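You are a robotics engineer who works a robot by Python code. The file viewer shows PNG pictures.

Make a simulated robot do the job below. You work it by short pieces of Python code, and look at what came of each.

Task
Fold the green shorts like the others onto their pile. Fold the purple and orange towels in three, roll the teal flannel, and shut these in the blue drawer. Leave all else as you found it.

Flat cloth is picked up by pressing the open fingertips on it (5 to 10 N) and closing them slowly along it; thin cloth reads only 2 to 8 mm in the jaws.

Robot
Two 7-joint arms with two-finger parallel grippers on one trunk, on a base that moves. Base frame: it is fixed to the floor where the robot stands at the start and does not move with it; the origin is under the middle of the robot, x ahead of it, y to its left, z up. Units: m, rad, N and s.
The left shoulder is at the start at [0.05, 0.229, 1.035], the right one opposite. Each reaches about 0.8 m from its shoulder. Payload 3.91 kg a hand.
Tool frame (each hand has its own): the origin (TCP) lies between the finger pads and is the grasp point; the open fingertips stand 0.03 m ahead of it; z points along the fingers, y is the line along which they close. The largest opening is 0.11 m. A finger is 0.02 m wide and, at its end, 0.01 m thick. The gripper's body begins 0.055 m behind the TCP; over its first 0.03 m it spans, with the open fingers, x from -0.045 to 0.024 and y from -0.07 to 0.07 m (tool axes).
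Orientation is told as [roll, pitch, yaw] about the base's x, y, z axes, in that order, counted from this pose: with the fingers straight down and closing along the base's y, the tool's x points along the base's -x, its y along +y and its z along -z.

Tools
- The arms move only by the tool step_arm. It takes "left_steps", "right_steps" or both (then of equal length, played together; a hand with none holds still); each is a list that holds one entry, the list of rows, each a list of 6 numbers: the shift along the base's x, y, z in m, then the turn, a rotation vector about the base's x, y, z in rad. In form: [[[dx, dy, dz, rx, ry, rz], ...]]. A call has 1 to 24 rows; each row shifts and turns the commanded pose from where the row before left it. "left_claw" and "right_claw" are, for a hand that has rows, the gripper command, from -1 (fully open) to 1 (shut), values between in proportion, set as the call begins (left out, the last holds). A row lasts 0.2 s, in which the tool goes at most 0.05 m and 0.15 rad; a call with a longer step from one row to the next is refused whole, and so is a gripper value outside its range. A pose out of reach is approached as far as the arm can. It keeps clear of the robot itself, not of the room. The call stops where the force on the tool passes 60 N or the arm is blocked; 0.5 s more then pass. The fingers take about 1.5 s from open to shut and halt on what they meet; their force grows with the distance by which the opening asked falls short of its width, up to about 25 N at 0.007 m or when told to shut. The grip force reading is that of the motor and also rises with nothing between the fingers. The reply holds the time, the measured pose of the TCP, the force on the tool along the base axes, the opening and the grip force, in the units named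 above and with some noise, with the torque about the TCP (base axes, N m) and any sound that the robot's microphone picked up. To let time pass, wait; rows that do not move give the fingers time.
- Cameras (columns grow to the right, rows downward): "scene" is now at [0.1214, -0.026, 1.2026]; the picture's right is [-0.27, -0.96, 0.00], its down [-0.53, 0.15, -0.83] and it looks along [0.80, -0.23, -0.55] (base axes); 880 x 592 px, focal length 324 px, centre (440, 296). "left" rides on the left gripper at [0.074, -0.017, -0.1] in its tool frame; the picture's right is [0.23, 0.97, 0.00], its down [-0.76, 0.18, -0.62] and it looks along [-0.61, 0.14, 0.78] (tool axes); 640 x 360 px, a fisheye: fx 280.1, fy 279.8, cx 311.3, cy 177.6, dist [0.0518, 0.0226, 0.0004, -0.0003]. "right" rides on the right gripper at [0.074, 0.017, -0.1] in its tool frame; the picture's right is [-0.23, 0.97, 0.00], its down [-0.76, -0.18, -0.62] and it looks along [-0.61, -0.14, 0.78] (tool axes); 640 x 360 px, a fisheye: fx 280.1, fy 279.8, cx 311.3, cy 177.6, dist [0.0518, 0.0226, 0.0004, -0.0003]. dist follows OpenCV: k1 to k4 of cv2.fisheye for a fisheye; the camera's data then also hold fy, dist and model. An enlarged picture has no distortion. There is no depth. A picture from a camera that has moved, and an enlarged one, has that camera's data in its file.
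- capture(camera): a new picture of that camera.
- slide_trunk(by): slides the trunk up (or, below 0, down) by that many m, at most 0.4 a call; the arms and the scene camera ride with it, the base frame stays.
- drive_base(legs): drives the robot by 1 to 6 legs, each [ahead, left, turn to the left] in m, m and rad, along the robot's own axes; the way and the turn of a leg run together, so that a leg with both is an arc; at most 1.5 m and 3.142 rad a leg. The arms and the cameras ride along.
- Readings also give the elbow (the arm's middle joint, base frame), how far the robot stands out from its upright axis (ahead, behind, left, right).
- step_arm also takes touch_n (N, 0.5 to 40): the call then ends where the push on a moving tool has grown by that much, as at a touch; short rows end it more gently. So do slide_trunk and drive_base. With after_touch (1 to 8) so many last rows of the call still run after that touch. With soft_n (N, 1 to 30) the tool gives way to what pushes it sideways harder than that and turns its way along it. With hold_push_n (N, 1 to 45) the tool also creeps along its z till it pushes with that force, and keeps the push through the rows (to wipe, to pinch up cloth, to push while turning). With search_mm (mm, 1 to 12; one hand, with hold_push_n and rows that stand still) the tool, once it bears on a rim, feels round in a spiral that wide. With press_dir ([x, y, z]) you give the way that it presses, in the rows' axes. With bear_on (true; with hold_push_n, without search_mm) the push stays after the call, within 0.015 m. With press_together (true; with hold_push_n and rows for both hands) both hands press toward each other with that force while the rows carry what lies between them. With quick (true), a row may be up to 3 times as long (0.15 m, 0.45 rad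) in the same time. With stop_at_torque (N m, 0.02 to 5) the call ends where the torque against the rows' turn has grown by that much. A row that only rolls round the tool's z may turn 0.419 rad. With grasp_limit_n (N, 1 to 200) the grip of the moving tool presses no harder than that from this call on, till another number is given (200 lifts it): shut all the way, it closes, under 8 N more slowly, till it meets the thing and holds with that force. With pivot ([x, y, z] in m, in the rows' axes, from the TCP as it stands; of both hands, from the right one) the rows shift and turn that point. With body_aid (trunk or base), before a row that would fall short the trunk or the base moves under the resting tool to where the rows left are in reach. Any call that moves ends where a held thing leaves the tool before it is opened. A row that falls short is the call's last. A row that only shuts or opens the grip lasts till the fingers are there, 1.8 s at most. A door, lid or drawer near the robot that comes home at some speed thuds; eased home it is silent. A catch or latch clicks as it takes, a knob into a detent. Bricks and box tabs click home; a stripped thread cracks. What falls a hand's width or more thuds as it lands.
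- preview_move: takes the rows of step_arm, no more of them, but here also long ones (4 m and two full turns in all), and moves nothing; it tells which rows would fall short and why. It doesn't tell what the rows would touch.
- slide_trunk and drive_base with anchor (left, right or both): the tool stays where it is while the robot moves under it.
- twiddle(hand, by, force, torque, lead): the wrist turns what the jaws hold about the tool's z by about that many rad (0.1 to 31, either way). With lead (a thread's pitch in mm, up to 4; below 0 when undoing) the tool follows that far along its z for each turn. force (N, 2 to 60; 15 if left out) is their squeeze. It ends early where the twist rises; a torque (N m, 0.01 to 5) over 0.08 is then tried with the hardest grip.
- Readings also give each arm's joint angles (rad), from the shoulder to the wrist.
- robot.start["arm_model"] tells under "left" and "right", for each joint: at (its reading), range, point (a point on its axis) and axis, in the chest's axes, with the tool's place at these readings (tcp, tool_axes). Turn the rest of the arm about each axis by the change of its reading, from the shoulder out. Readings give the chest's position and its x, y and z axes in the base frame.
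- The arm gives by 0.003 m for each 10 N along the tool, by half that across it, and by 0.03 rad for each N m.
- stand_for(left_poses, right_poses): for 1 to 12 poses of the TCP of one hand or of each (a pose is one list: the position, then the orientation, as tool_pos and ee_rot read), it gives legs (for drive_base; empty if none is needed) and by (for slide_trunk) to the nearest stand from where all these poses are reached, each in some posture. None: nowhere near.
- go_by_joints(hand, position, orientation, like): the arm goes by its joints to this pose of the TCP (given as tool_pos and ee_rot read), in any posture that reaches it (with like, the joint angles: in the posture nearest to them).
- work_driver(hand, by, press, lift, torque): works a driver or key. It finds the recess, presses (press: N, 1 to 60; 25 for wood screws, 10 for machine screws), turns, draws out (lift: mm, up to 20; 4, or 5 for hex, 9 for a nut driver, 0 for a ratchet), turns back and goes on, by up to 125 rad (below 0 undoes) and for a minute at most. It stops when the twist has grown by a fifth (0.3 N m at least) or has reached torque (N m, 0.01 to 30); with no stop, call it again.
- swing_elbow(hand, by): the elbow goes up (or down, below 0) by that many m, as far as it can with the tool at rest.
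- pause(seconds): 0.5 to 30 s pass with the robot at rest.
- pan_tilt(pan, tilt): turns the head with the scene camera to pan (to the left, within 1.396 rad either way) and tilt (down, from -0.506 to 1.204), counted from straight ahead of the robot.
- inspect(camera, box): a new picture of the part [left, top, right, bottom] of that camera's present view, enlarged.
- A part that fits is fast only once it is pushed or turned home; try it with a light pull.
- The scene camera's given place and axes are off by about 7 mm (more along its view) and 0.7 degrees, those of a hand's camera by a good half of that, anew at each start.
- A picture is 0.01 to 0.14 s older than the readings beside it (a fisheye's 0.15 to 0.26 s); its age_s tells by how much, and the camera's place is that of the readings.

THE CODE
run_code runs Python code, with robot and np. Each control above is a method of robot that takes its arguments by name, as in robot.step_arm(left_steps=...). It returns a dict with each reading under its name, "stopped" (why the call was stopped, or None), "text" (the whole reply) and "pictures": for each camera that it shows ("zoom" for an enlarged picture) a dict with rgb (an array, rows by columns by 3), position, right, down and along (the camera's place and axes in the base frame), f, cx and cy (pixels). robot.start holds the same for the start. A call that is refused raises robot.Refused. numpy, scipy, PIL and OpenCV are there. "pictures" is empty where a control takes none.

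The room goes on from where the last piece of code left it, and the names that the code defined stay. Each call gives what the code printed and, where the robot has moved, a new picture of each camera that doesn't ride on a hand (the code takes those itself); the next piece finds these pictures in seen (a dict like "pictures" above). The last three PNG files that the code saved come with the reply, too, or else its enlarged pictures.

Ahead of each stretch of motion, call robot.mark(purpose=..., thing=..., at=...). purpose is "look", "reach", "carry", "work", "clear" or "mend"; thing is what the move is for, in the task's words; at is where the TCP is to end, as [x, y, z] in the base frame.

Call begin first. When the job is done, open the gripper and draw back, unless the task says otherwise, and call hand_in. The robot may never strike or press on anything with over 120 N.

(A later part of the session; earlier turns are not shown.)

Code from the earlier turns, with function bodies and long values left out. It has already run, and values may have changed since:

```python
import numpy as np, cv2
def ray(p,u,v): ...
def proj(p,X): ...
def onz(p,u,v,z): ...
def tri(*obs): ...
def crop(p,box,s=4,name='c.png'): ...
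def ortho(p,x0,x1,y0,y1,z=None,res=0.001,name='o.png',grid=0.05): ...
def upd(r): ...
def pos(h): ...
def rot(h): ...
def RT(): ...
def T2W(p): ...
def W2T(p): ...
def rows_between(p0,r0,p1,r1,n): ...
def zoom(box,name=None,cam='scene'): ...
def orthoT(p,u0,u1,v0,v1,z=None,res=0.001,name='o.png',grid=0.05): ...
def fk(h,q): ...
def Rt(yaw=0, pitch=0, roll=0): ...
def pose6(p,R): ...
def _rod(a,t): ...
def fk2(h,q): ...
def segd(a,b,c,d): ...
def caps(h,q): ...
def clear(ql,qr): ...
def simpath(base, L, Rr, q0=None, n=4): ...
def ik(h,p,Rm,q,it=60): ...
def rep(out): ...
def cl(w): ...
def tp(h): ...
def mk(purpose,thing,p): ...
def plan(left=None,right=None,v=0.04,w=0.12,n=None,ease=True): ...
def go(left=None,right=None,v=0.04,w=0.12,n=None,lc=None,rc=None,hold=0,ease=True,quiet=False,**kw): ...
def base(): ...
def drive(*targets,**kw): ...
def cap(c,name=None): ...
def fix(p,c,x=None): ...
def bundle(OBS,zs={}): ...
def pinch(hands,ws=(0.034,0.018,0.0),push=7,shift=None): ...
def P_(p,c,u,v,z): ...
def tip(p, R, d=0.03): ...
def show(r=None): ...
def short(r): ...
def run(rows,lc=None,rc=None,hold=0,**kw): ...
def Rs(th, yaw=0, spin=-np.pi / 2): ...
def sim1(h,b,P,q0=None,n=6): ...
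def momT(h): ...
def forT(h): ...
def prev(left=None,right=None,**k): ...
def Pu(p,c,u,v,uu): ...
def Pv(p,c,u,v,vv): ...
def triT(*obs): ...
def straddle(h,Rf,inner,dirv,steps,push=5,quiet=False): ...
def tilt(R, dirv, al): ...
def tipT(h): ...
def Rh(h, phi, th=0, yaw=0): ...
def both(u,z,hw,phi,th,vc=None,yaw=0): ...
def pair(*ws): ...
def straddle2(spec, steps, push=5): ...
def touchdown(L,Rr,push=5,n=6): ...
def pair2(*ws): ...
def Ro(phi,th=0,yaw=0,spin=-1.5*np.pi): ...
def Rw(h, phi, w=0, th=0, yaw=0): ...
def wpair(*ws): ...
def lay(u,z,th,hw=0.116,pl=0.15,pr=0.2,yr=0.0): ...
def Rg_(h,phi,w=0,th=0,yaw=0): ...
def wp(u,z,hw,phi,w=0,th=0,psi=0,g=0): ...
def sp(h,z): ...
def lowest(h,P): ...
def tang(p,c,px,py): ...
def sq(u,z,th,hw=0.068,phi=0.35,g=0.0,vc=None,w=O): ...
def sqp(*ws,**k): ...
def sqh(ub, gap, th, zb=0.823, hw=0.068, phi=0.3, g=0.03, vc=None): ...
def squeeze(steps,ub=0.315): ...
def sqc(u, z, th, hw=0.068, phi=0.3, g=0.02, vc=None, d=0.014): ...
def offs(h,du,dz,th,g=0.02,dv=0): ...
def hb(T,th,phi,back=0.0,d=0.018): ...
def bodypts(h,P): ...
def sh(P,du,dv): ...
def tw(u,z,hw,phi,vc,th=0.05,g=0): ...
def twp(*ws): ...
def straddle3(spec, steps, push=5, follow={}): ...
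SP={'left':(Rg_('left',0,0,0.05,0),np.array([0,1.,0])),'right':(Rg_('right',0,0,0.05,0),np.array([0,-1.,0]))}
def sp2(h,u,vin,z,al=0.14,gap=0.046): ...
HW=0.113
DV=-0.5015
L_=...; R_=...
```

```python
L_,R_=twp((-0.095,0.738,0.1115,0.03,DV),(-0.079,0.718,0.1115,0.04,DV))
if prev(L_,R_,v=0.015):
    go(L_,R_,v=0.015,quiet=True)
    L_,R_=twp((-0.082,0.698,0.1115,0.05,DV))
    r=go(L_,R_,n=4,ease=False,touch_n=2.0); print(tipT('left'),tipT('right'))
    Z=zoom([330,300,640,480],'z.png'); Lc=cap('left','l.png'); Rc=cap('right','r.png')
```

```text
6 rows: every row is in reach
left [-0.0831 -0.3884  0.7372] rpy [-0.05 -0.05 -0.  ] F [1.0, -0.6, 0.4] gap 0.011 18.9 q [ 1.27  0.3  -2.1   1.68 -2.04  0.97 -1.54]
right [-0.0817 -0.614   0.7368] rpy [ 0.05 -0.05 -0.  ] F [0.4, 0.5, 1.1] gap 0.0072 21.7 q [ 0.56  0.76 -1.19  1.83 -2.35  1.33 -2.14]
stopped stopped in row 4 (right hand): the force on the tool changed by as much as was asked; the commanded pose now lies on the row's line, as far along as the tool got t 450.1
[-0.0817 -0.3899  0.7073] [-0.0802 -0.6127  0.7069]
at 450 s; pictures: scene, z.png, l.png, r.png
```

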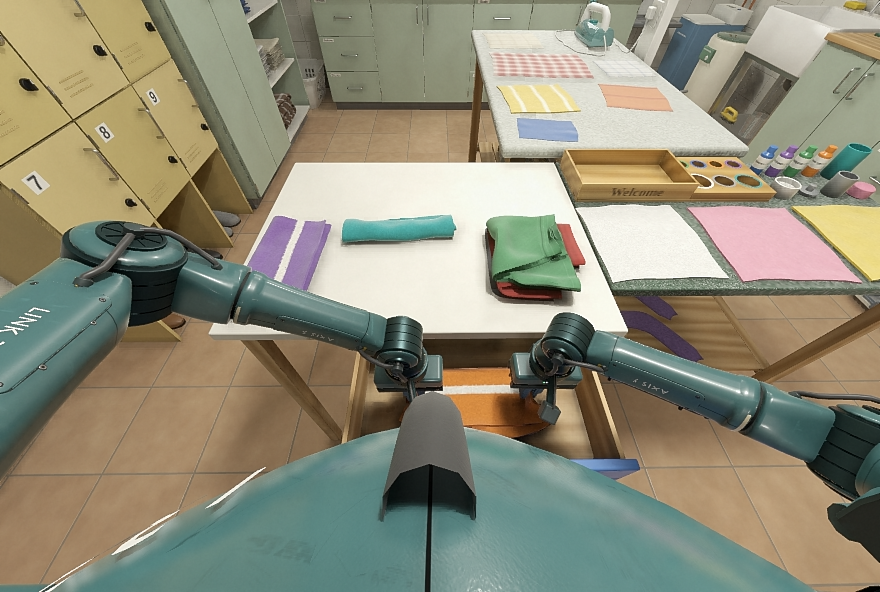

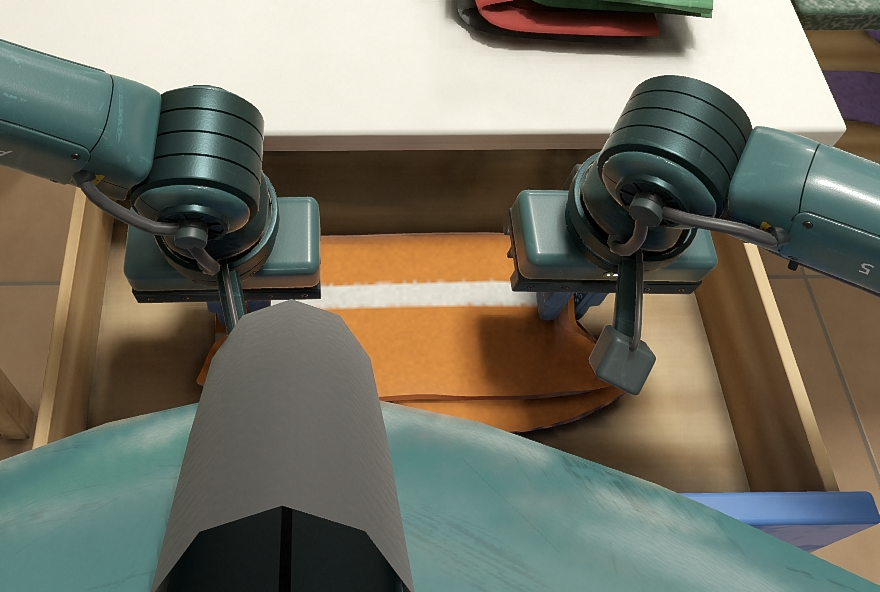

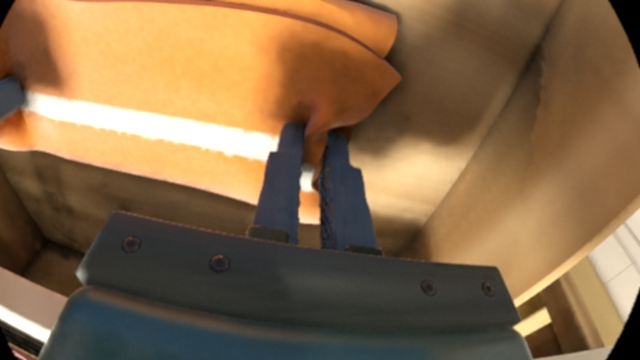

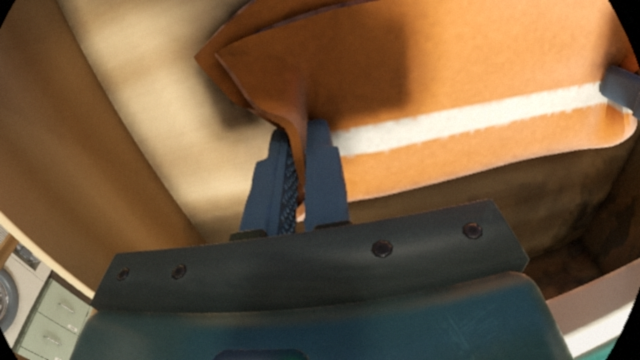

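```python
mk('clear','orange towel',[-0.09,-0.62,0.88])
L_,R_=twp((-0.081,0.711,0.122,0.03,DV))
run(plan(L_,R_,n=2,ease=False),lc=cl(0.046),rc=cl(0.046))
L_,R_=twp((-0.083,0.74,0.123,0.03,DV),(-0.09,0.80,0.123,0.03,DV))
go(L_,R_,v=0.03)
Z=zoom([330,300,640,480],'z.png'); Lc=cap('left','l.png'); Rc=cap('right','r.png')
```

```text
left [-0.0921 -0.378   0.8323] rpy [-0.03 -0.05  0.  ] F [1.2, 0.3, 0.2] gap 0.0461 0.0 q [ 1.46  0.4  -2.02  1.94 -1.92  1.13 -1.49]
right [-0.0923 -0.6257  0.83  ] rpy [ 0.03 -0.06 -0.  ] F [0.1, -0.3, -0.6] gap 0.0461 0.0 q [ 0.66  0.88 -1.12  2.09 -2.22  1.53 -2.06]
stopped None t 452.3
at 452 s; pictures: scene, z.png, l.png, r.png
```

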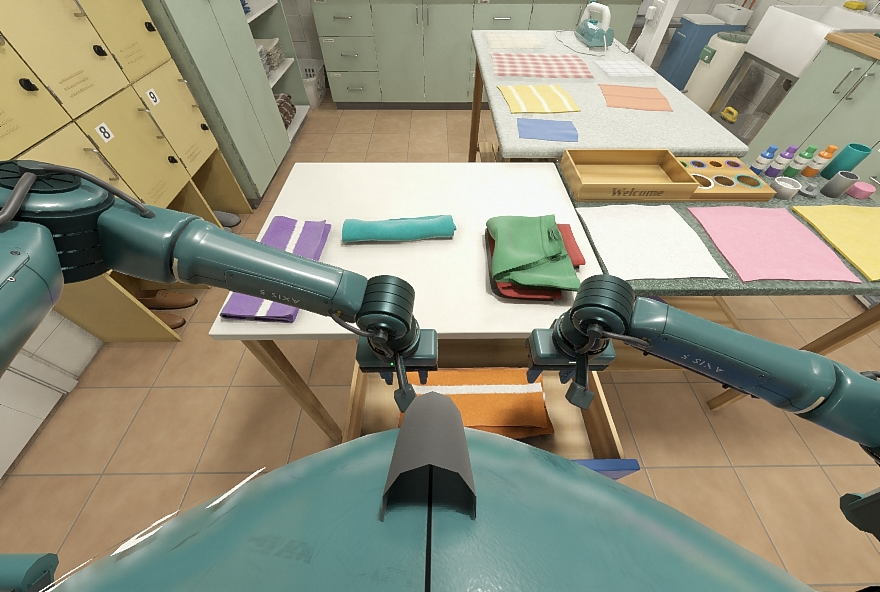

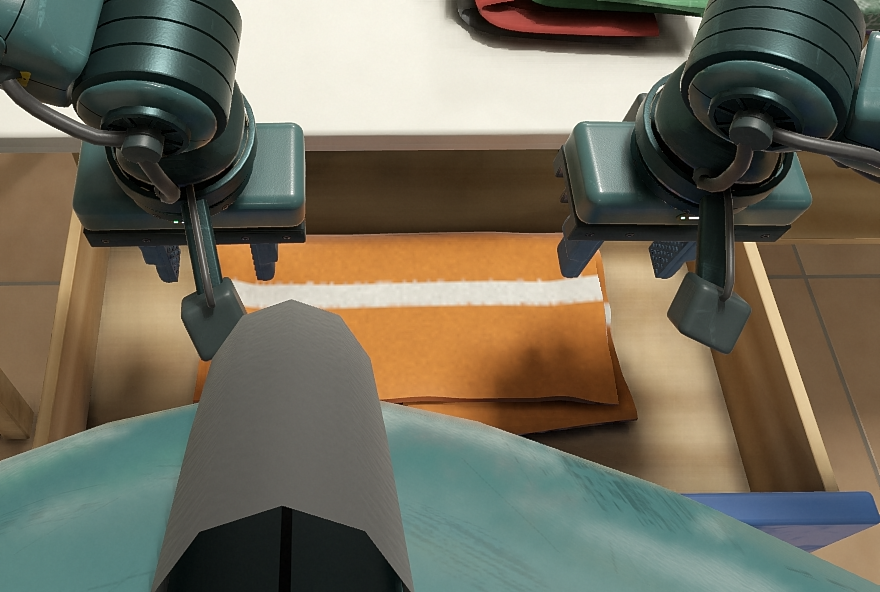

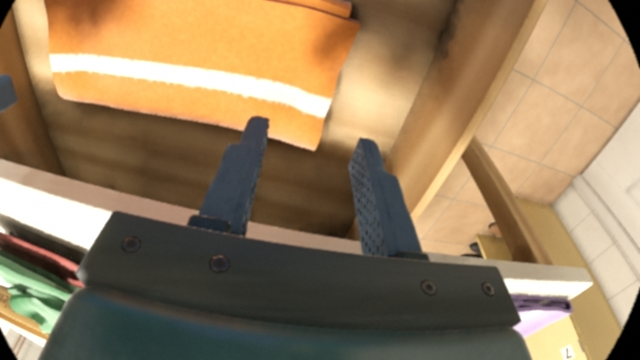

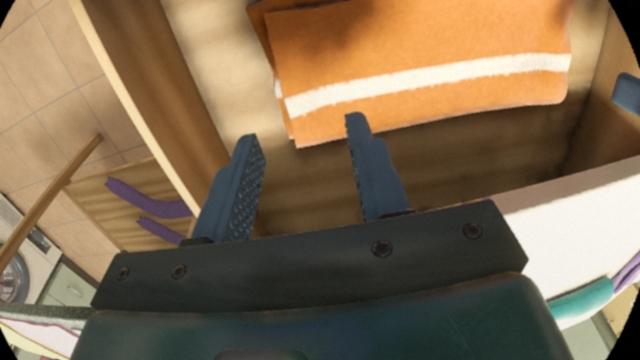

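```python
def pp(u,v,z,a,th=0.0):
    return tip([u,v,z],Rg_('left',0,0,th,a))
PC=np.array([0.157,-0.103]); off=-0.017
def pw(cu,cv,a,z=0.8305): return pp(cu+off*np.cos(a),cv+off*np.sin(a),z,a)
DR=[pw(0.135,-0.125,0.35),pw(0.122,-0.18,0.785),pw(0.112,-0.245,1.22),pw(0.11,-0.32,np.pi/2)]
WL=[tip([-0.075,-0.35,0.875],Rg_('left',0.02,0,0.05)),tip([0.05,-0.19,0.90],Rg_('left',0,0,0.03)),pw(*PC,0,0.868)]
WR=[tip([-0.085,-0.615,0.875],Rg_('right',0.03,0,0.05)),tip([-0.06,-0.58,0.92],Rg_('right',0.08,0,0.05)),tip([-0.02,-0.545,0.935],Rg_('right',0.12,0,0.05))]
rep(simpath(base(),WL+[pw(*PC,0)]+DR,WR+[WR[-1]]*5,n=6))
mk('reach','purple towel',pw(*PC,0)[0])
if prev(WL,WR):
    go(WL,WR,lc=cl(0.082))
    S=cap('scene','s.png'); Lc=cap('left','l.png')
    orthoT(fix(S,'scene'),-0.24,0.02,-0.75,-0.27,z=0.705,res=0.0006,name='o.png',grid=0.02)
```

```text
[0.    0.    0.091] [ 1.62  0.52 -1.95  2.05 -1.75  1.22 -1.59] [ 0.8   0.86 -1.03  2.19 -2.05  1.72 -2.  ]
   [0.   0.   0.24] [ 1.69  0.81 -1.95  1.66 -1.54  1.25 -2.3 ] [ 0.91  0.74 -0.99  2.12 -1.95  1.8  -1.96]
   [0.    0.    0.318] [ 1.55  0.66 -1.91  1.03 -1.4   1.26 -2.8 ] [ 0.99  0.6  -0.99  1.95 -1.94  1.81 -2.  ]
   [0.    0.    0.327] [ 1.47  0.63 -1.91  0.96 -1.4   1.2  -2.83] [ 0.99  0.6  -0.99  1.95 -1.94  1.81 -2.  ]
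   [0.  0.  0.3] [ 1.51  0.67 -1.95  1.14 -1.43  1.17 -2.33] [ 0.99  0.6  -0.99  1.95 -1.94  1.81 -2.  ]
   [0.    0.    0.219] [ 1.53  0.59 -1.97  1.23 -1.45  1.16 -1.73] [ 0.99  0.6  -0.99  1.95 -1.94  1.81 -2.  ]
   [0.    0.    0.154] [ 1.53  0.45 -1.98  1.23 -1.46  1.16 -1.16] [ 0.99  0.6  -0.99  1.95 -1.94  1.81 -2.  ]
   [0.    0.    0.117] [ 1.52  0.26 -1.97  1.12 -1.43  1.17 -0.73] [ 0.99  0.6  -0.99  1.95 -1.94  1.81 -2.  ]
13 rows: every row is in reach
left [ 0.1401 -0.103   0.8979] rpy [-0. -0. -0.] F [0.9, 0.6, 0.0] gap 0.0821 0.0 q [ 1.54  0.66 -1.89  1.01 -1.41  1.27 -2.8 ]
right [-0.0209 -0.5488  0.9652] rpy [ 0.12 -0.04 -0.  ] F [0.0, -0.4, -0.5] gap 0.0461 0.0 q [ 1.09  0.64 -1.1   1.94 -1.88  1.73 -1.98]
stopped None t 455.4
at 455 s; pictures: scene, s.png, l.png, o.png
```

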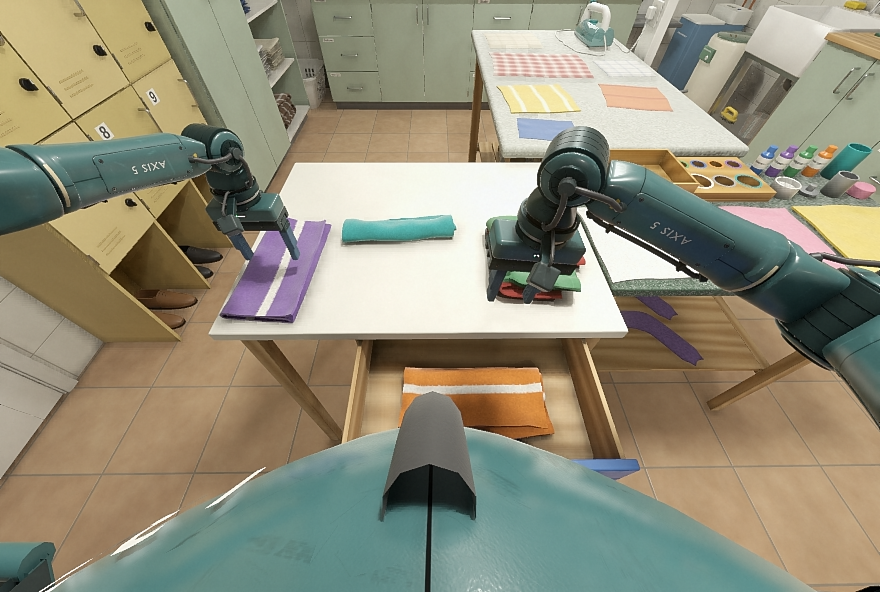

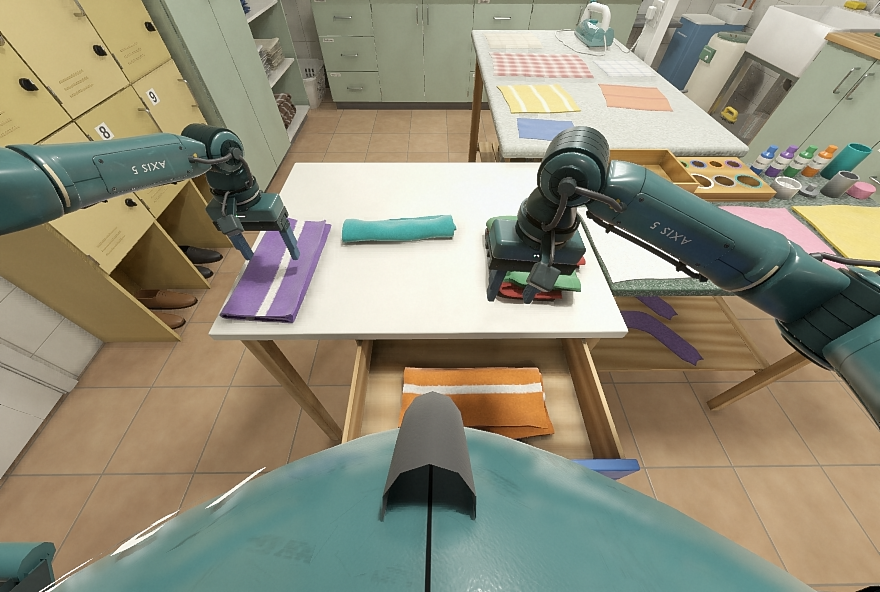

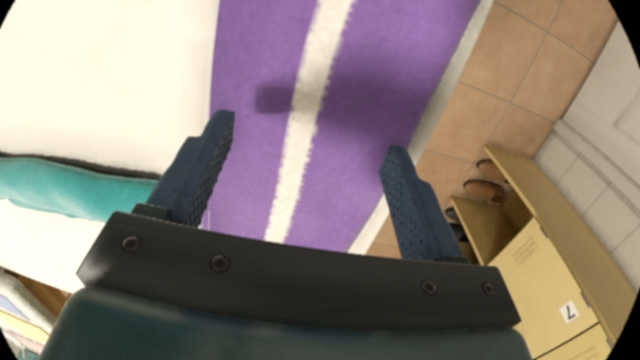

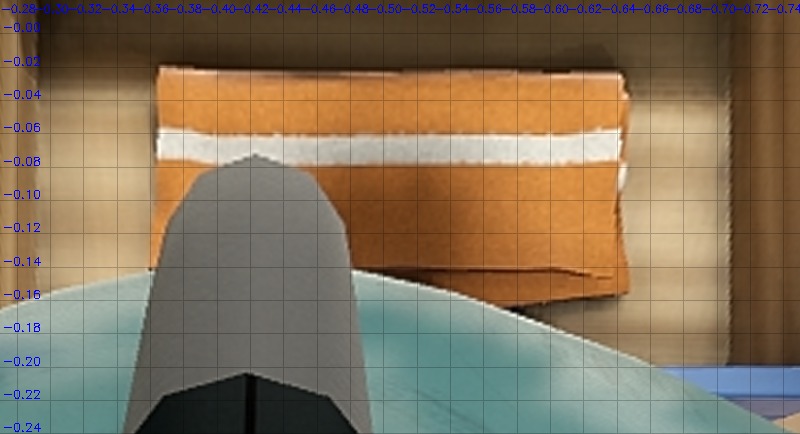

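```python
Z=zoom([490,350,590,445],'z.png'); Z2=zoom([385,345,485,410],'z2.png'); Rc=cap('right','r.png')
```

```text
at 455 s; pictures: z.png, z2.png, r.png
```

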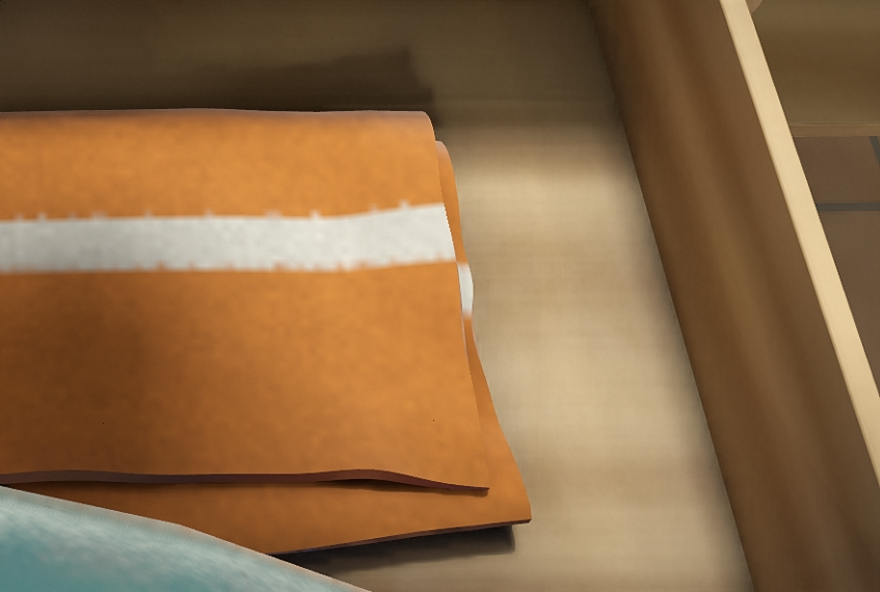

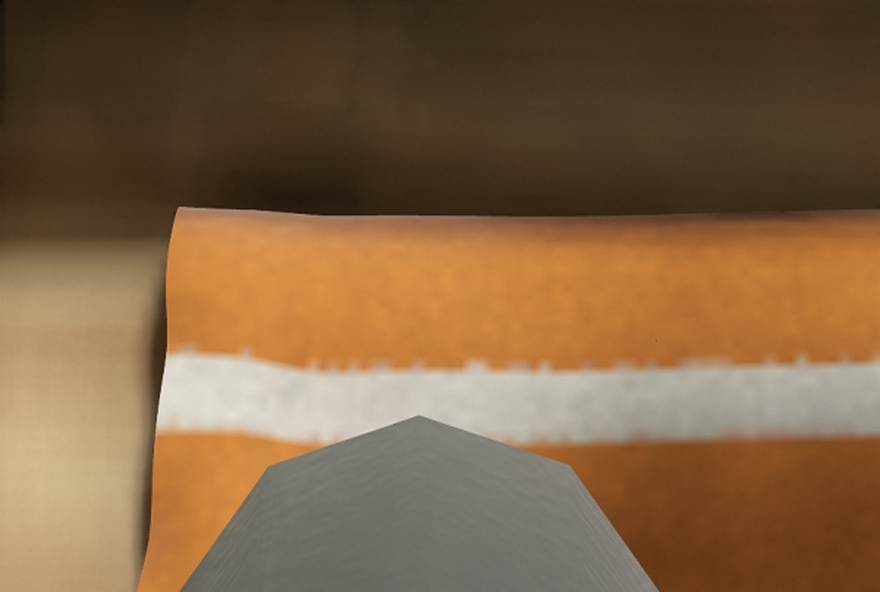

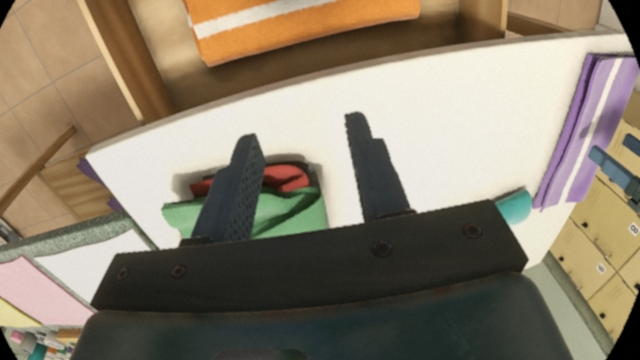

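```python
Zr=zoom([170,0,270,100],'zr.png',cam='right')
print('far corner',triT((Rc,'right',208,66),(Z,'scene',428,114)))
print('stripe',triT((Rc,'right',196,38),(Z,'scene',443,204)))
orthoT(fix(Rc,'right'),-0.10,0.02,-0.70,-0.33,z=0.708,res=0.0004,name='o.png',grid=0.02);
```

```text
far corner (array([-0.0176, -0.6499,  0.6871]), array([0.0001, 0.0001]))
stripe (array([-0.0615, -0.6412,  0.7131]), array([0.0016, 0.0016]))
at 455 s; pictures: zr.png, o.png
```

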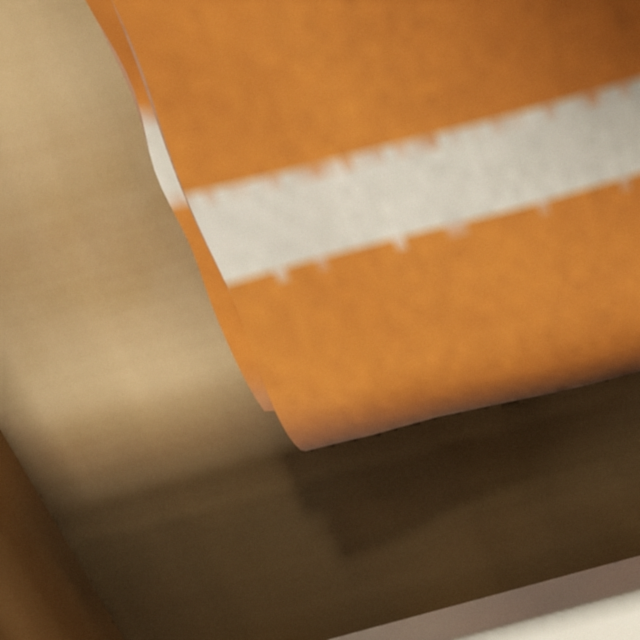

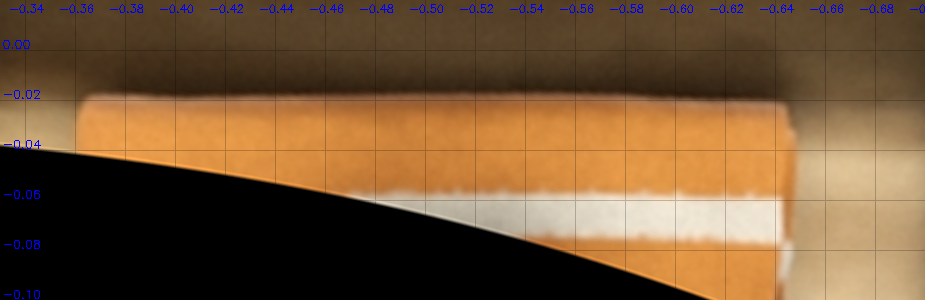

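```python
print([P_(Lc,'left',*px,0.83).round(3) for px in ((212,100),(430,100),(310,100))])
mk('carry','purple towel',DR[-1][0])
r=go([pw(*PC,0,0.842)],None,v=0.02,quiet=True)
touchdown([pw(*PC,0,0.824)],None,push=4,n=4)
z0=tipT('left')[2]
DR=[pw(0.135,-0.125,0.35,z0),pw(0.122,-0.18,0.785,z0),pw(0.112,-0.245,1.22,z0),pw(0.11,-0.32,np.pi/2,z0)]
if prev(DR,None,v=0.02,w=0.1):
    r=go(DR,None,v=0.02,w=0.1,hold_push_n=4,press_dir=[0,0,-1])
    S=cap('scene'); orthoT(fix(S,'scene'),-0.03,0.35,-0.6,0.0,z=0.826,res=0.0008,name='o.png')
```

```text
[array([ 0.144, -0.17 ,  0.83 ]), array([ 0.111, -0.032,  0.83 ]), array([ 0.132, -0.108,  0.83 ])]
left [ 0.1404 -0.103   0.8314] [0.9804 0.9427 3.    ] [-0.0516  0.1544  0.01  ]
19 rows: every row is in reach
left [ 0.1096 -0.3361  0.8608] rpy [-0.    0.    1.57] F [2.0, 1.8, 3.5] gap 0.0818 0.1 q [ 1.48  0.27 -1.9   1.11 -1.49  1.21 -0.73]
right [-0.0214 -0.548   0.965 ] rpy [ 0.12 -0.05 -0.  ] F [0.0, -0.3, -0.5] gap 0.0461 0.0 q [ 1.08  0.63 -1.1   1.94 -1.88  1.73 -1.98]
stopped None t 463.0
at 463 s; pictures: scene, o.png
```

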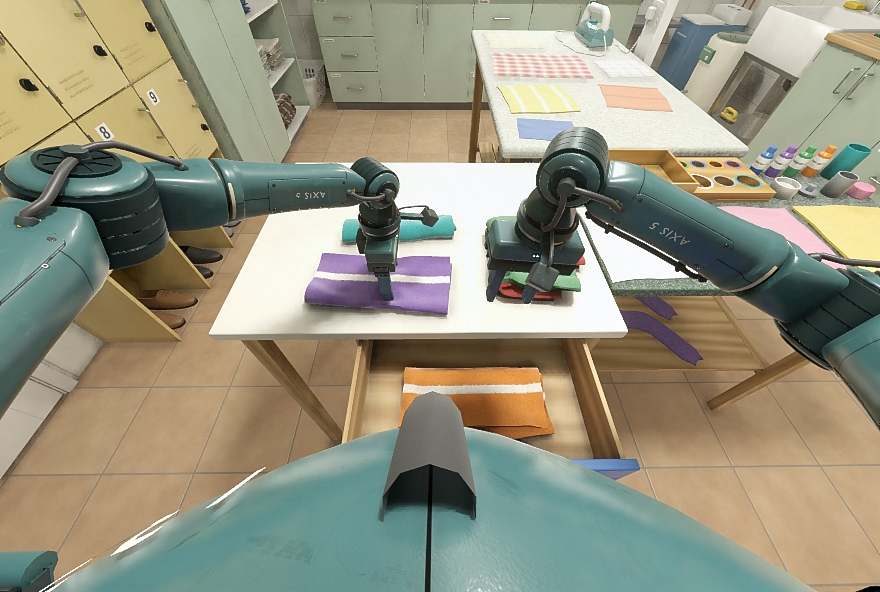

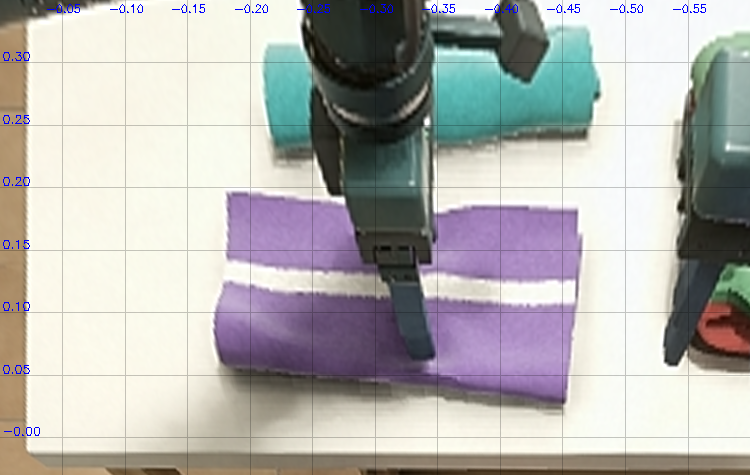

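```python
Z=zoom([290,230,470,335],'z.png'); Rc=cap('right','r.png'); Lc=cap('left','l.png')
```

```text
at 463 s; pictures: z.png, r.png, l.png
```

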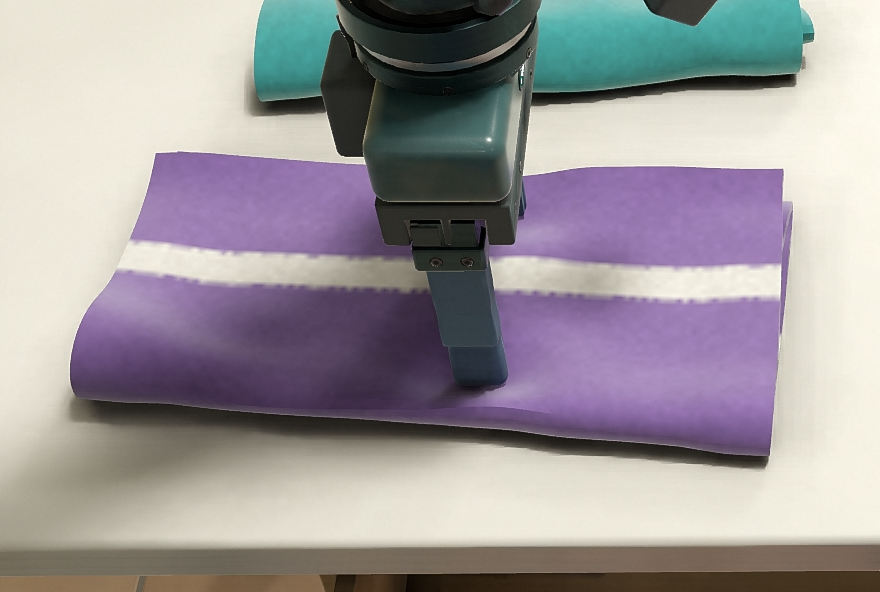

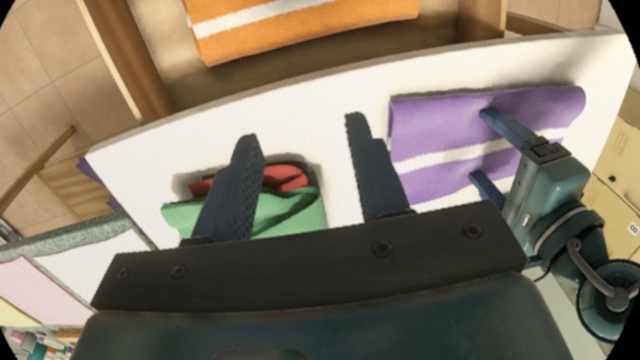

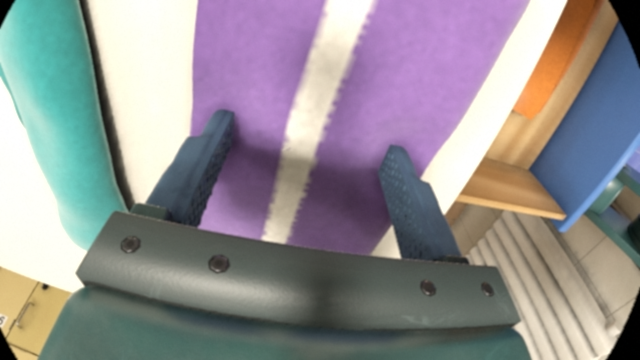

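```python
g=-0.07
SP={'left':(Rg_('left',0,0,0.05,g),np.array([-np.sin(g),np.cos(g),0])),'right':(Rg_('right',0,0,0.05,g),-np.array([-np.sin(g),np.cos(g),0]))}
t=tipT('left')
WL=[tip(t+[0,0.003,0.035],rot('left')),tip([0.112,-0.27,0.89],Rg_('left',0.08,0.9,0.03)),tip([0.118,-0.185,0.895],Rg_('left',0.14,0,0.05,g))]
t=tipT('right')
WR=[tip(t+[0.005,0.002,0],rot('right')),tip([0.04,-0.51,0.925],Rg_('right',0.13,0,0.05,g/2)),tip([0.10,-0.452,0.895],Rg_('right',0.14,0,0.05,g))]
rep(simpath(base(),WL,WR,n=6))
mk('reach','purple towel',[0.105,-0.45,0.855])
if prev(WL,WR):
    rows=plan(WL,WR,0.03,0.13)
    r=run({h:x[:3] for h,x in rows.items()}); r=run({h:x[3:] for h,x in rows.items()},lc=cl(0.046)); show()
    Z=zoom([290,230,470,335],'z.png'); Rc=cap('right','r.png'); Lc=cap('left','l.png')
```

```text
[0.  0.  0.1] [ 1.54  0.31 -1.88  1.18 -1.47  1.26 -0.71] [ 1.09  0.62 -1.1   1.93 -1.88  1.73 -1.98]
   [0.    0.    0.089] [ 1.57  0.53 -1.84  1.32 -1.46  1.24 -1.48] [ 1.14  0.47 -1.13  1.66 -1.93  1.68 -2.05]
   [0.    0.    0.118] [ 1.54  0.72 -1.78  1.3  -1.43  1.24 -2.67] [ 1.18  0.21 -1.18  1.25 -2.    1.57 -2.15]
17 rows: every row is in reach
left [ 0.1172 -0.1818  0.9234] rpy [-0.14 -0.06 -0.07] F [1.4, 0.6, 0.2] gap 0.0461 0.1 q [ 1.52  0.72 -1.76  1.29 -1.44  1.24 -2.67]
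right [ 0.0988 -0.4557  0.925 ] rpy [ 0.14 -0.04 -0.07] F [-0.1, -0.5, -0.6] gap 0.0461 0.1 q [ 1.18  0.21 -1.19  1.23 -1.98  1.56 -2.17]
stopped None t 467.4
at 467 s; pictures: scene, z.png, r.png, l.png
```

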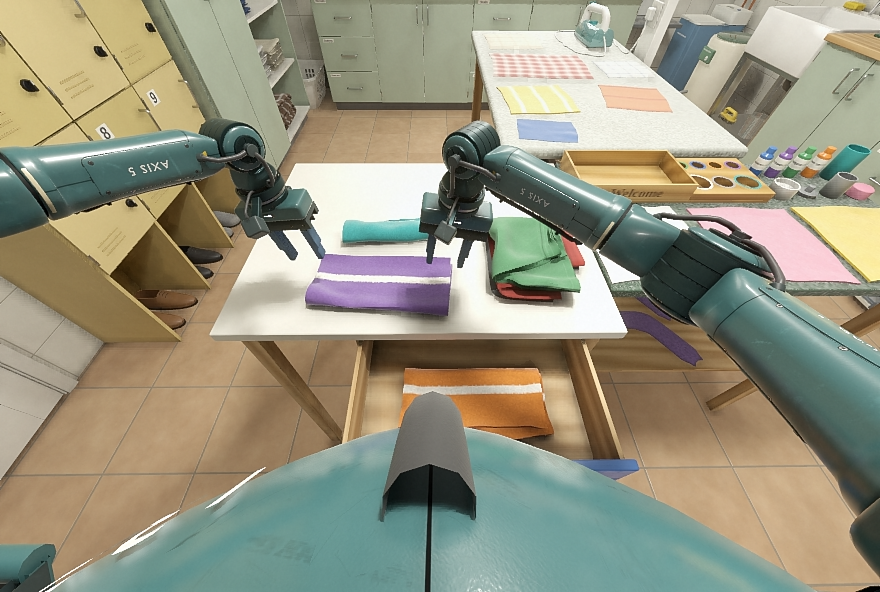

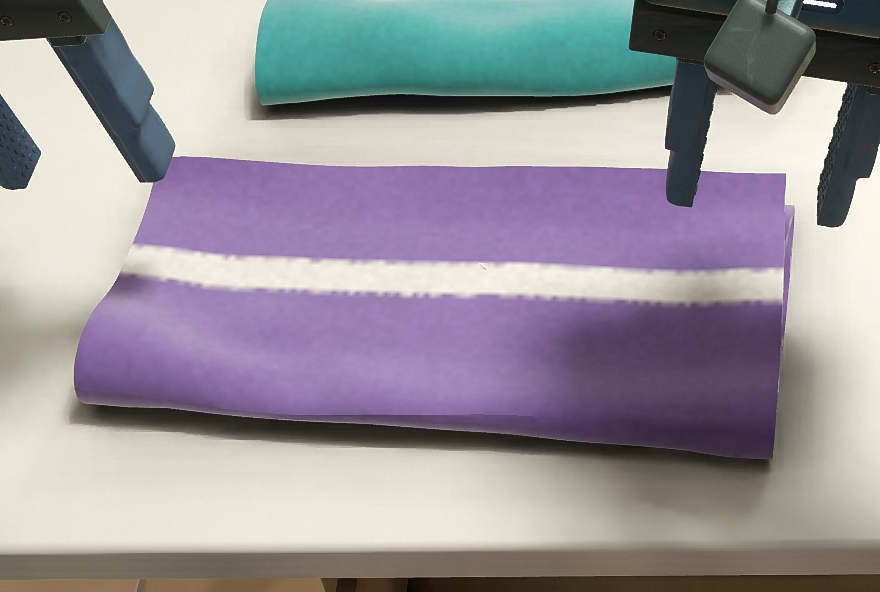

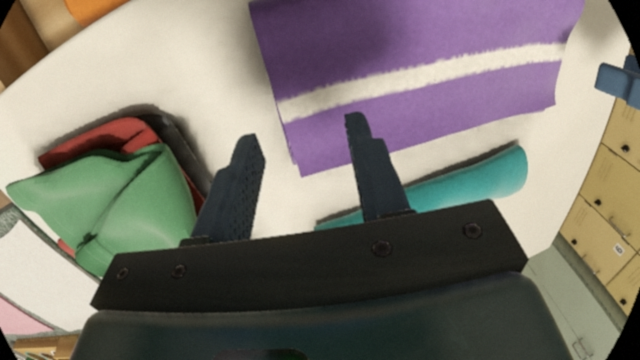

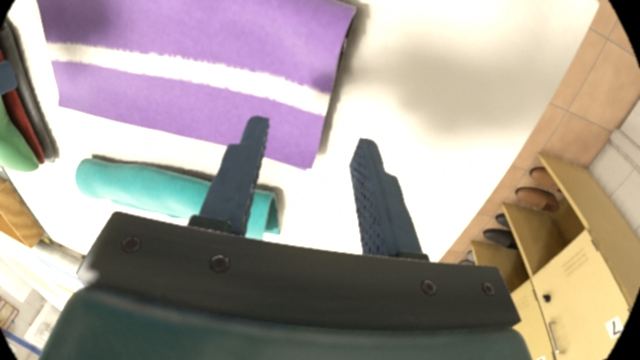

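```python
Zl=zoom([270,0,410,180],'zl.png',cam='left')
print('near-left',triT((Lc,'left',356,6),(Z,'scene',77,398)),'far-left',triT((Lc,'left',311,169),(Z,'scene',160,156)))
print('stripe left',triT((Lc,'left',330,95),(Z,'scene',120,274)))
print('far-right',triT((Rc,'right',302,176),(Z,'scene',786,174)),'lower fold right',triT((Rc,'right',293,163),(Z,'scene',794,207)),'near-right',triT((Rc,'right',249,3),(Z,'scene',773,457)))
a=orthoT(fix(Lc,'left'),0.0,0.22,-0.50,-0.14,z=0.829,res=0.0005,name='o1.png',grid=0.02)
a=orthoT(fix(Rc,'right'),0.0,0.22,-0.50,-0.14,z=0.827,res=0.0005,name='o2.png',grid=0.02)
```

```text
near-left (array([ 0.0528, -0.1809,  0.8319]), array([0.0011, 0.0011])) far-left (array([ 0.1828, -0.1882,  0.8369]), array([0.0009, 0.0009]))
stripe left (array([ 0.115 , -0.1852,  0.8352]), array([0.0007, 0.0007]))
far-right (array([ 0.1817, -0.4658,  0.8264]), array([0.0008, 0.0008])) lower fold right (array([ 0.1728, -0.4699,  0.8146]), array([0.0013, 0.0013])) near-right (array([ 0.0308, -0.4554,  0.8204]), array([0.0004, 0.0004]))
at 467 s; pictures: zl.png, o1.png, o2.png
```

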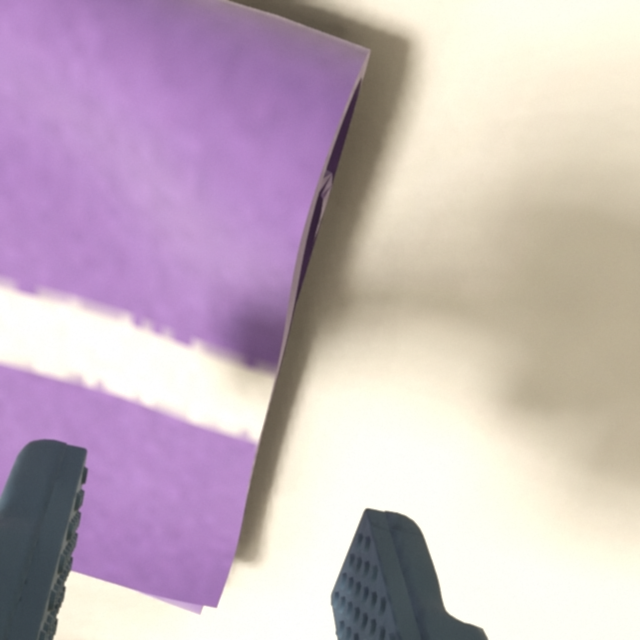

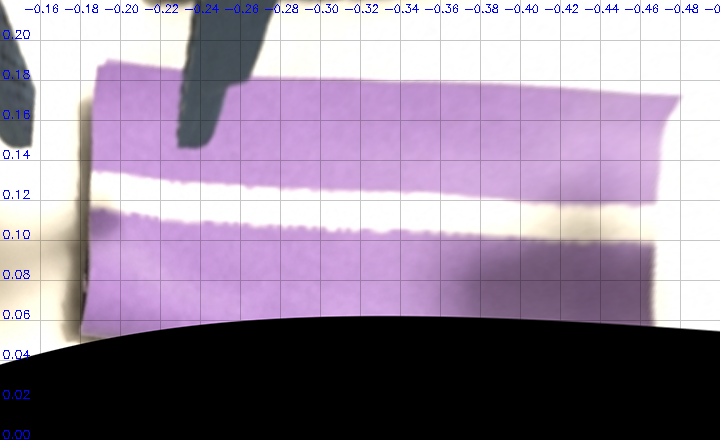

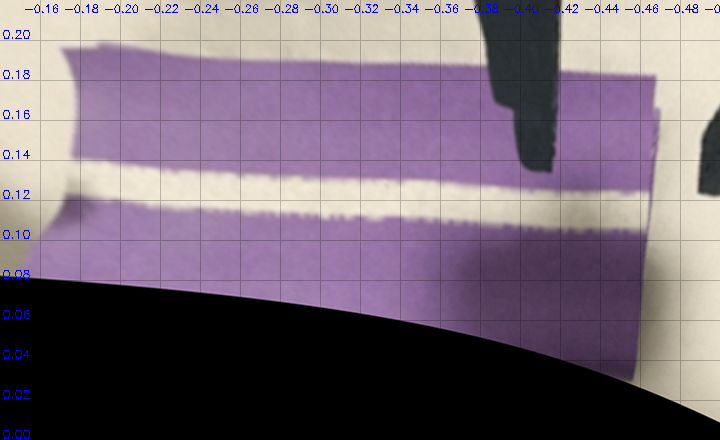

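```python
W=[tip([0.118,-0.165,0.868],Rg_('left',0.55,0.0,0.0,0.0))]
rep(simpath(base(),W,None))
if prev(W):
    go(W,v=0.02,quiet=True)
    Lc=cap('left','l.png'); Zl=zoom([230,0,430,200],'zl.png',cam='left')
```

```text
[0.003 0.    0.184] [ 0.96  0.7  -0.85  1.05 -1.57  1.49 -2.97] [ 1.18  0.21 -1.19  1.23 -1.98  1.56 -2.17]
6 rows: every row is in reach
at 469 s; pictures: scene, l.png, zl.png
```

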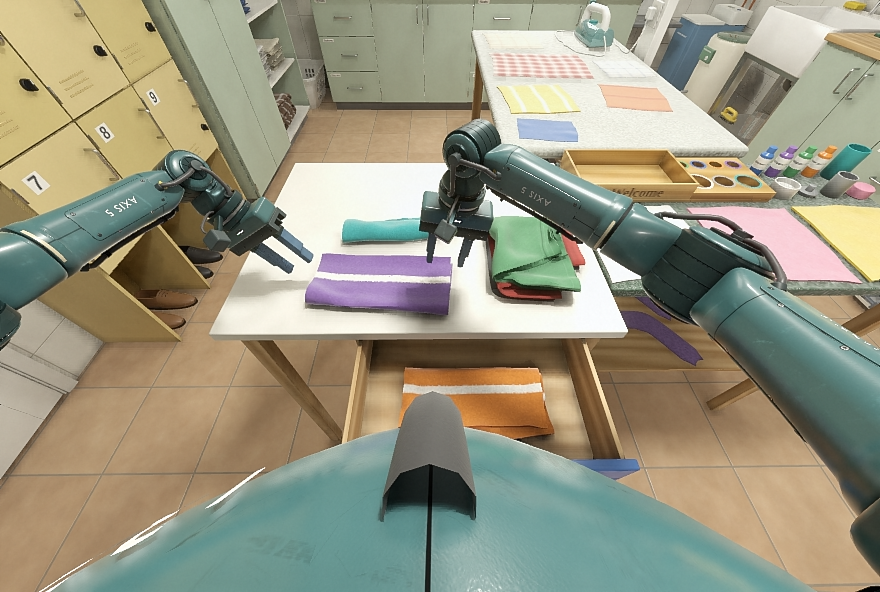

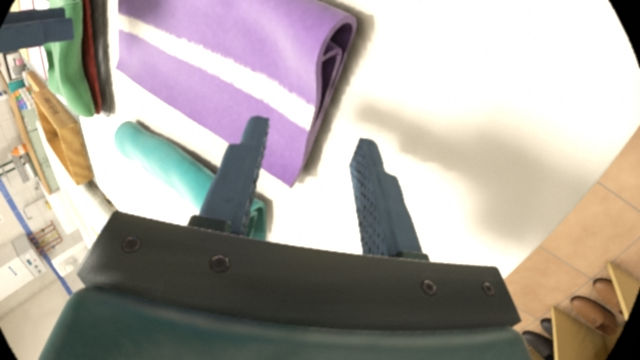

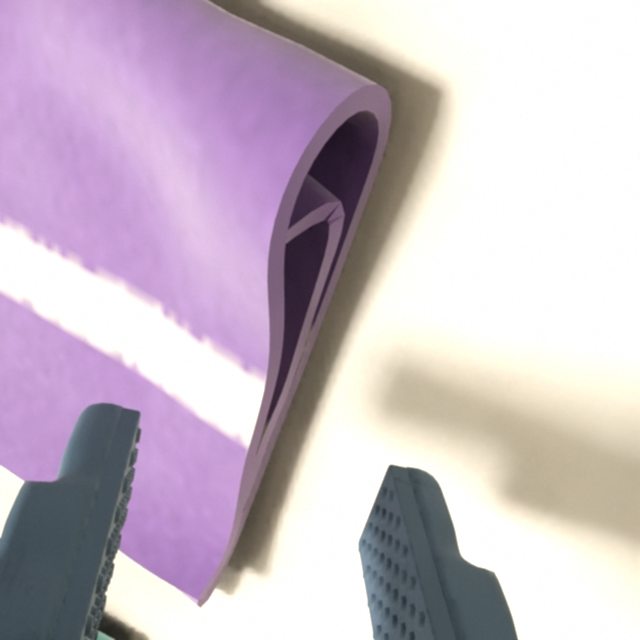

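```python
for nm,px in (('hook base',(338,212)),('hook tip',(287,238)),('top over tip',(274,238)),('fold',(380,92)),('top mid',(272,370)),('bottom',(345,250))):
    print(nm,Pv(Zl,'left',*px,-0.1815).round(4))
show()
```

```text
hook base [ 0.0756 -0.1815  0.8315]
hook tip [ 0.0786 -0.1815  0.8517]
top over tip [ 0.0781 -0.1815  0.8569]
fold [ 0.0541 -0.1815  0.8274]
top mid [ 0.1073 -0.1815  0.8434]
bottom [ 0.0842 -0.1815  0.822 ]
left [ 0.118  -0.1495  0.8935] rpy [-0.55  0.   -0.  ] F [0.9, 0.6, 0.0] gap 0.0461 0.1 q [ 1.16  0.77 -1.26  1.02 -1.28  1.34 -3.01]
right [ 0.0987 -0.4562  0.9249] rpy [ 0.14 -0.04 -0.07] F [0.0, -0.4, -0.6] gap 0.0461 0.1 q [ 1.19  0.21 -1.19  1.23 -1.98  1.56 -2.16]
stopped None t 469.0
at 469 s; pictures: none, as the robot has not moved
```

```python
Rl=Rg_('left',0,0,0.05,0.0)
W=[tip([0.10,-0.205,0.878],Rg_('left',0.2,0,0.04)),tip([0.086,-0.226,0.866],Rl),tip([0.084,-0.226,0.852],Rl)]
W2=[tip([0.068,-0.226,0.847],Rl),tip([0.053,-0.226,0.839],Rl),tip([0.044,-0.226,0.835],Rl)]
W3=[tip([0.046,-0.222,0.862],Rl),tip([0.085,-0.19,0.875],Rg_('left',0.2,0,0.05)),tip([0.11,-0.18,0.868],Rg_('left',0.35,0,0.05))]
mk('mend','purple towel',W2[-1][0])
if prev(W+W2+W3):
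    go(W,v=0.025,quiet=True); go(W2,v=0.008,quiet=True); print(forT('left'))
    Z=zoom([290,230,470,335],'z0.png')
    mk('reach','purple towel',[0.11,-0.195,0.855])
    go(W3,v=0.025,quiet=True)
    Lc=cap('left'); Zl=zoom([230,0,430,200],'zl.png',cam='left'); Z=zoom([290,230,470,335],'z.png')
```

```text
12 rows: every row is in reach
[1.2195 0.6729 0.6   ]
at 475 s; pictures: scene, z0.png, zl.png, z.png
```

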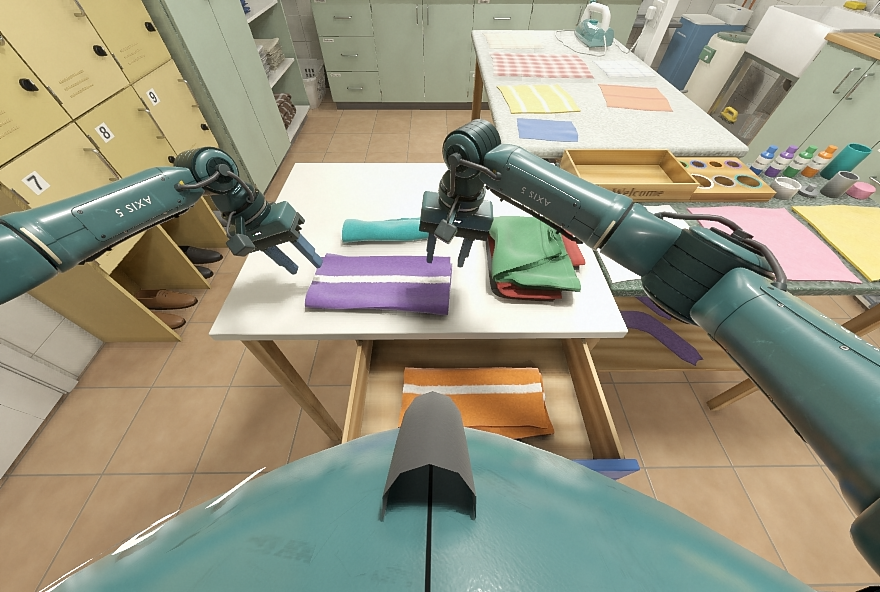

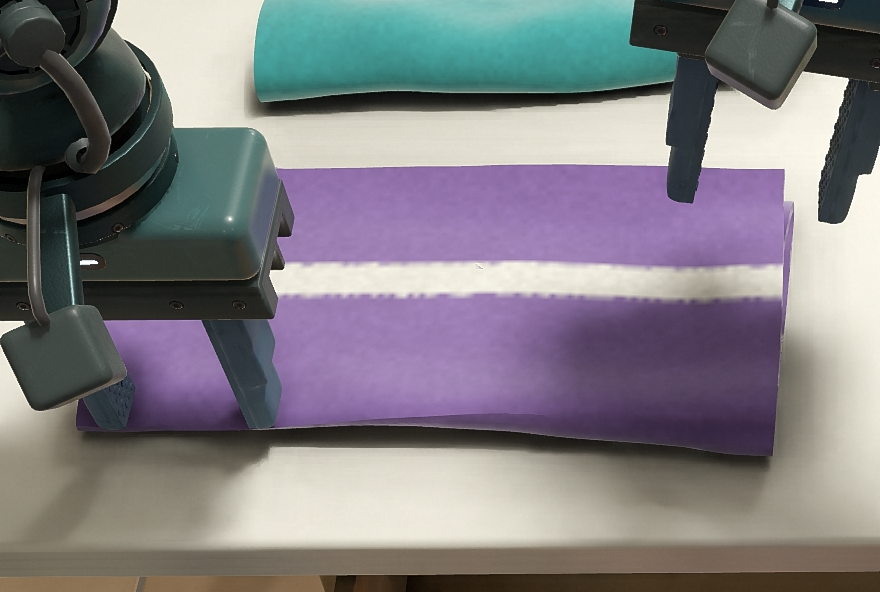

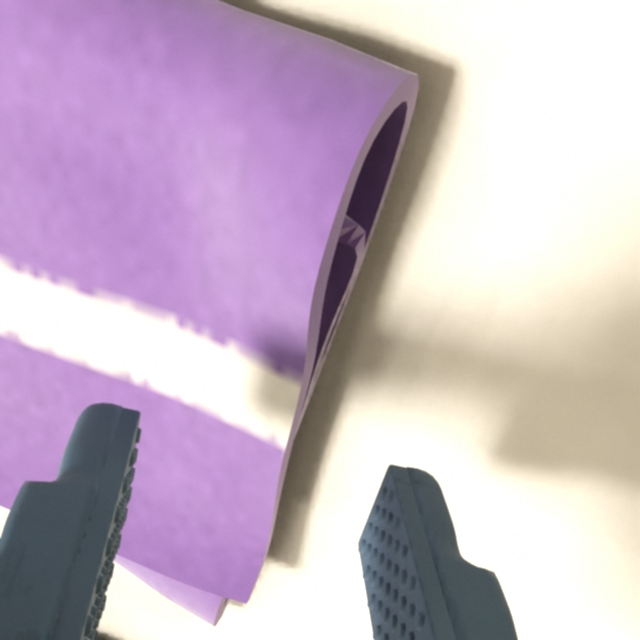

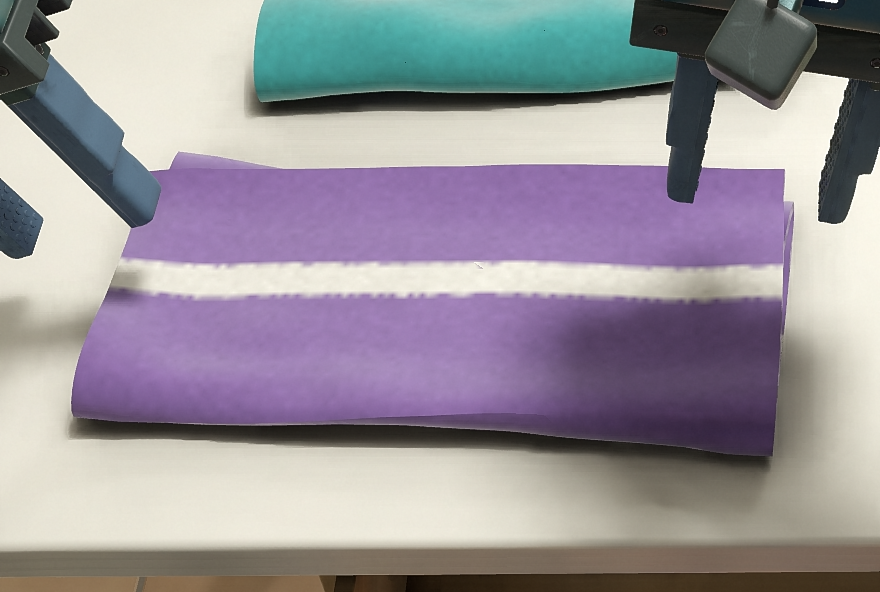

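```python
print(triT((Zl,'left',417,76),(Z,'scene',73,416)), triT((Zl,'left',282,447),(Z,'scene',120,258)))
for nm,px in (('hook base',(363,240)),('hook tip',(343,225)),('top over tip',(336,222)),('fold',(415,85)),('top mid',(305,380)),('bottom',(372,225))):
    print(nm,Pv(Zl,'left',*px,-0.181).round(4))
Zl2=zoom([315,20,385,130],'zl.png',cam='left')
```

```text
(array([ 0.0446, -0.1813,  0.8289]), array([0.001, 0.001])) (array([ 0.1205, -0.1854,  0.8369]), array([0.0005, 0.0005]))
hook base [ 0.0717 -0.181   0.8333]
hook tip [ 0.0639 -0.181   0.8572]
top over tip [ 0.0621 -0.181   0.8634]
fold [ 0.0456 -0.181   0.826 ]
top mid [ 0.0943 -0.181   0.8531]
bottom [ 0.07   -0.181   0.8278]
at 475 s; pictures: zl.png
```

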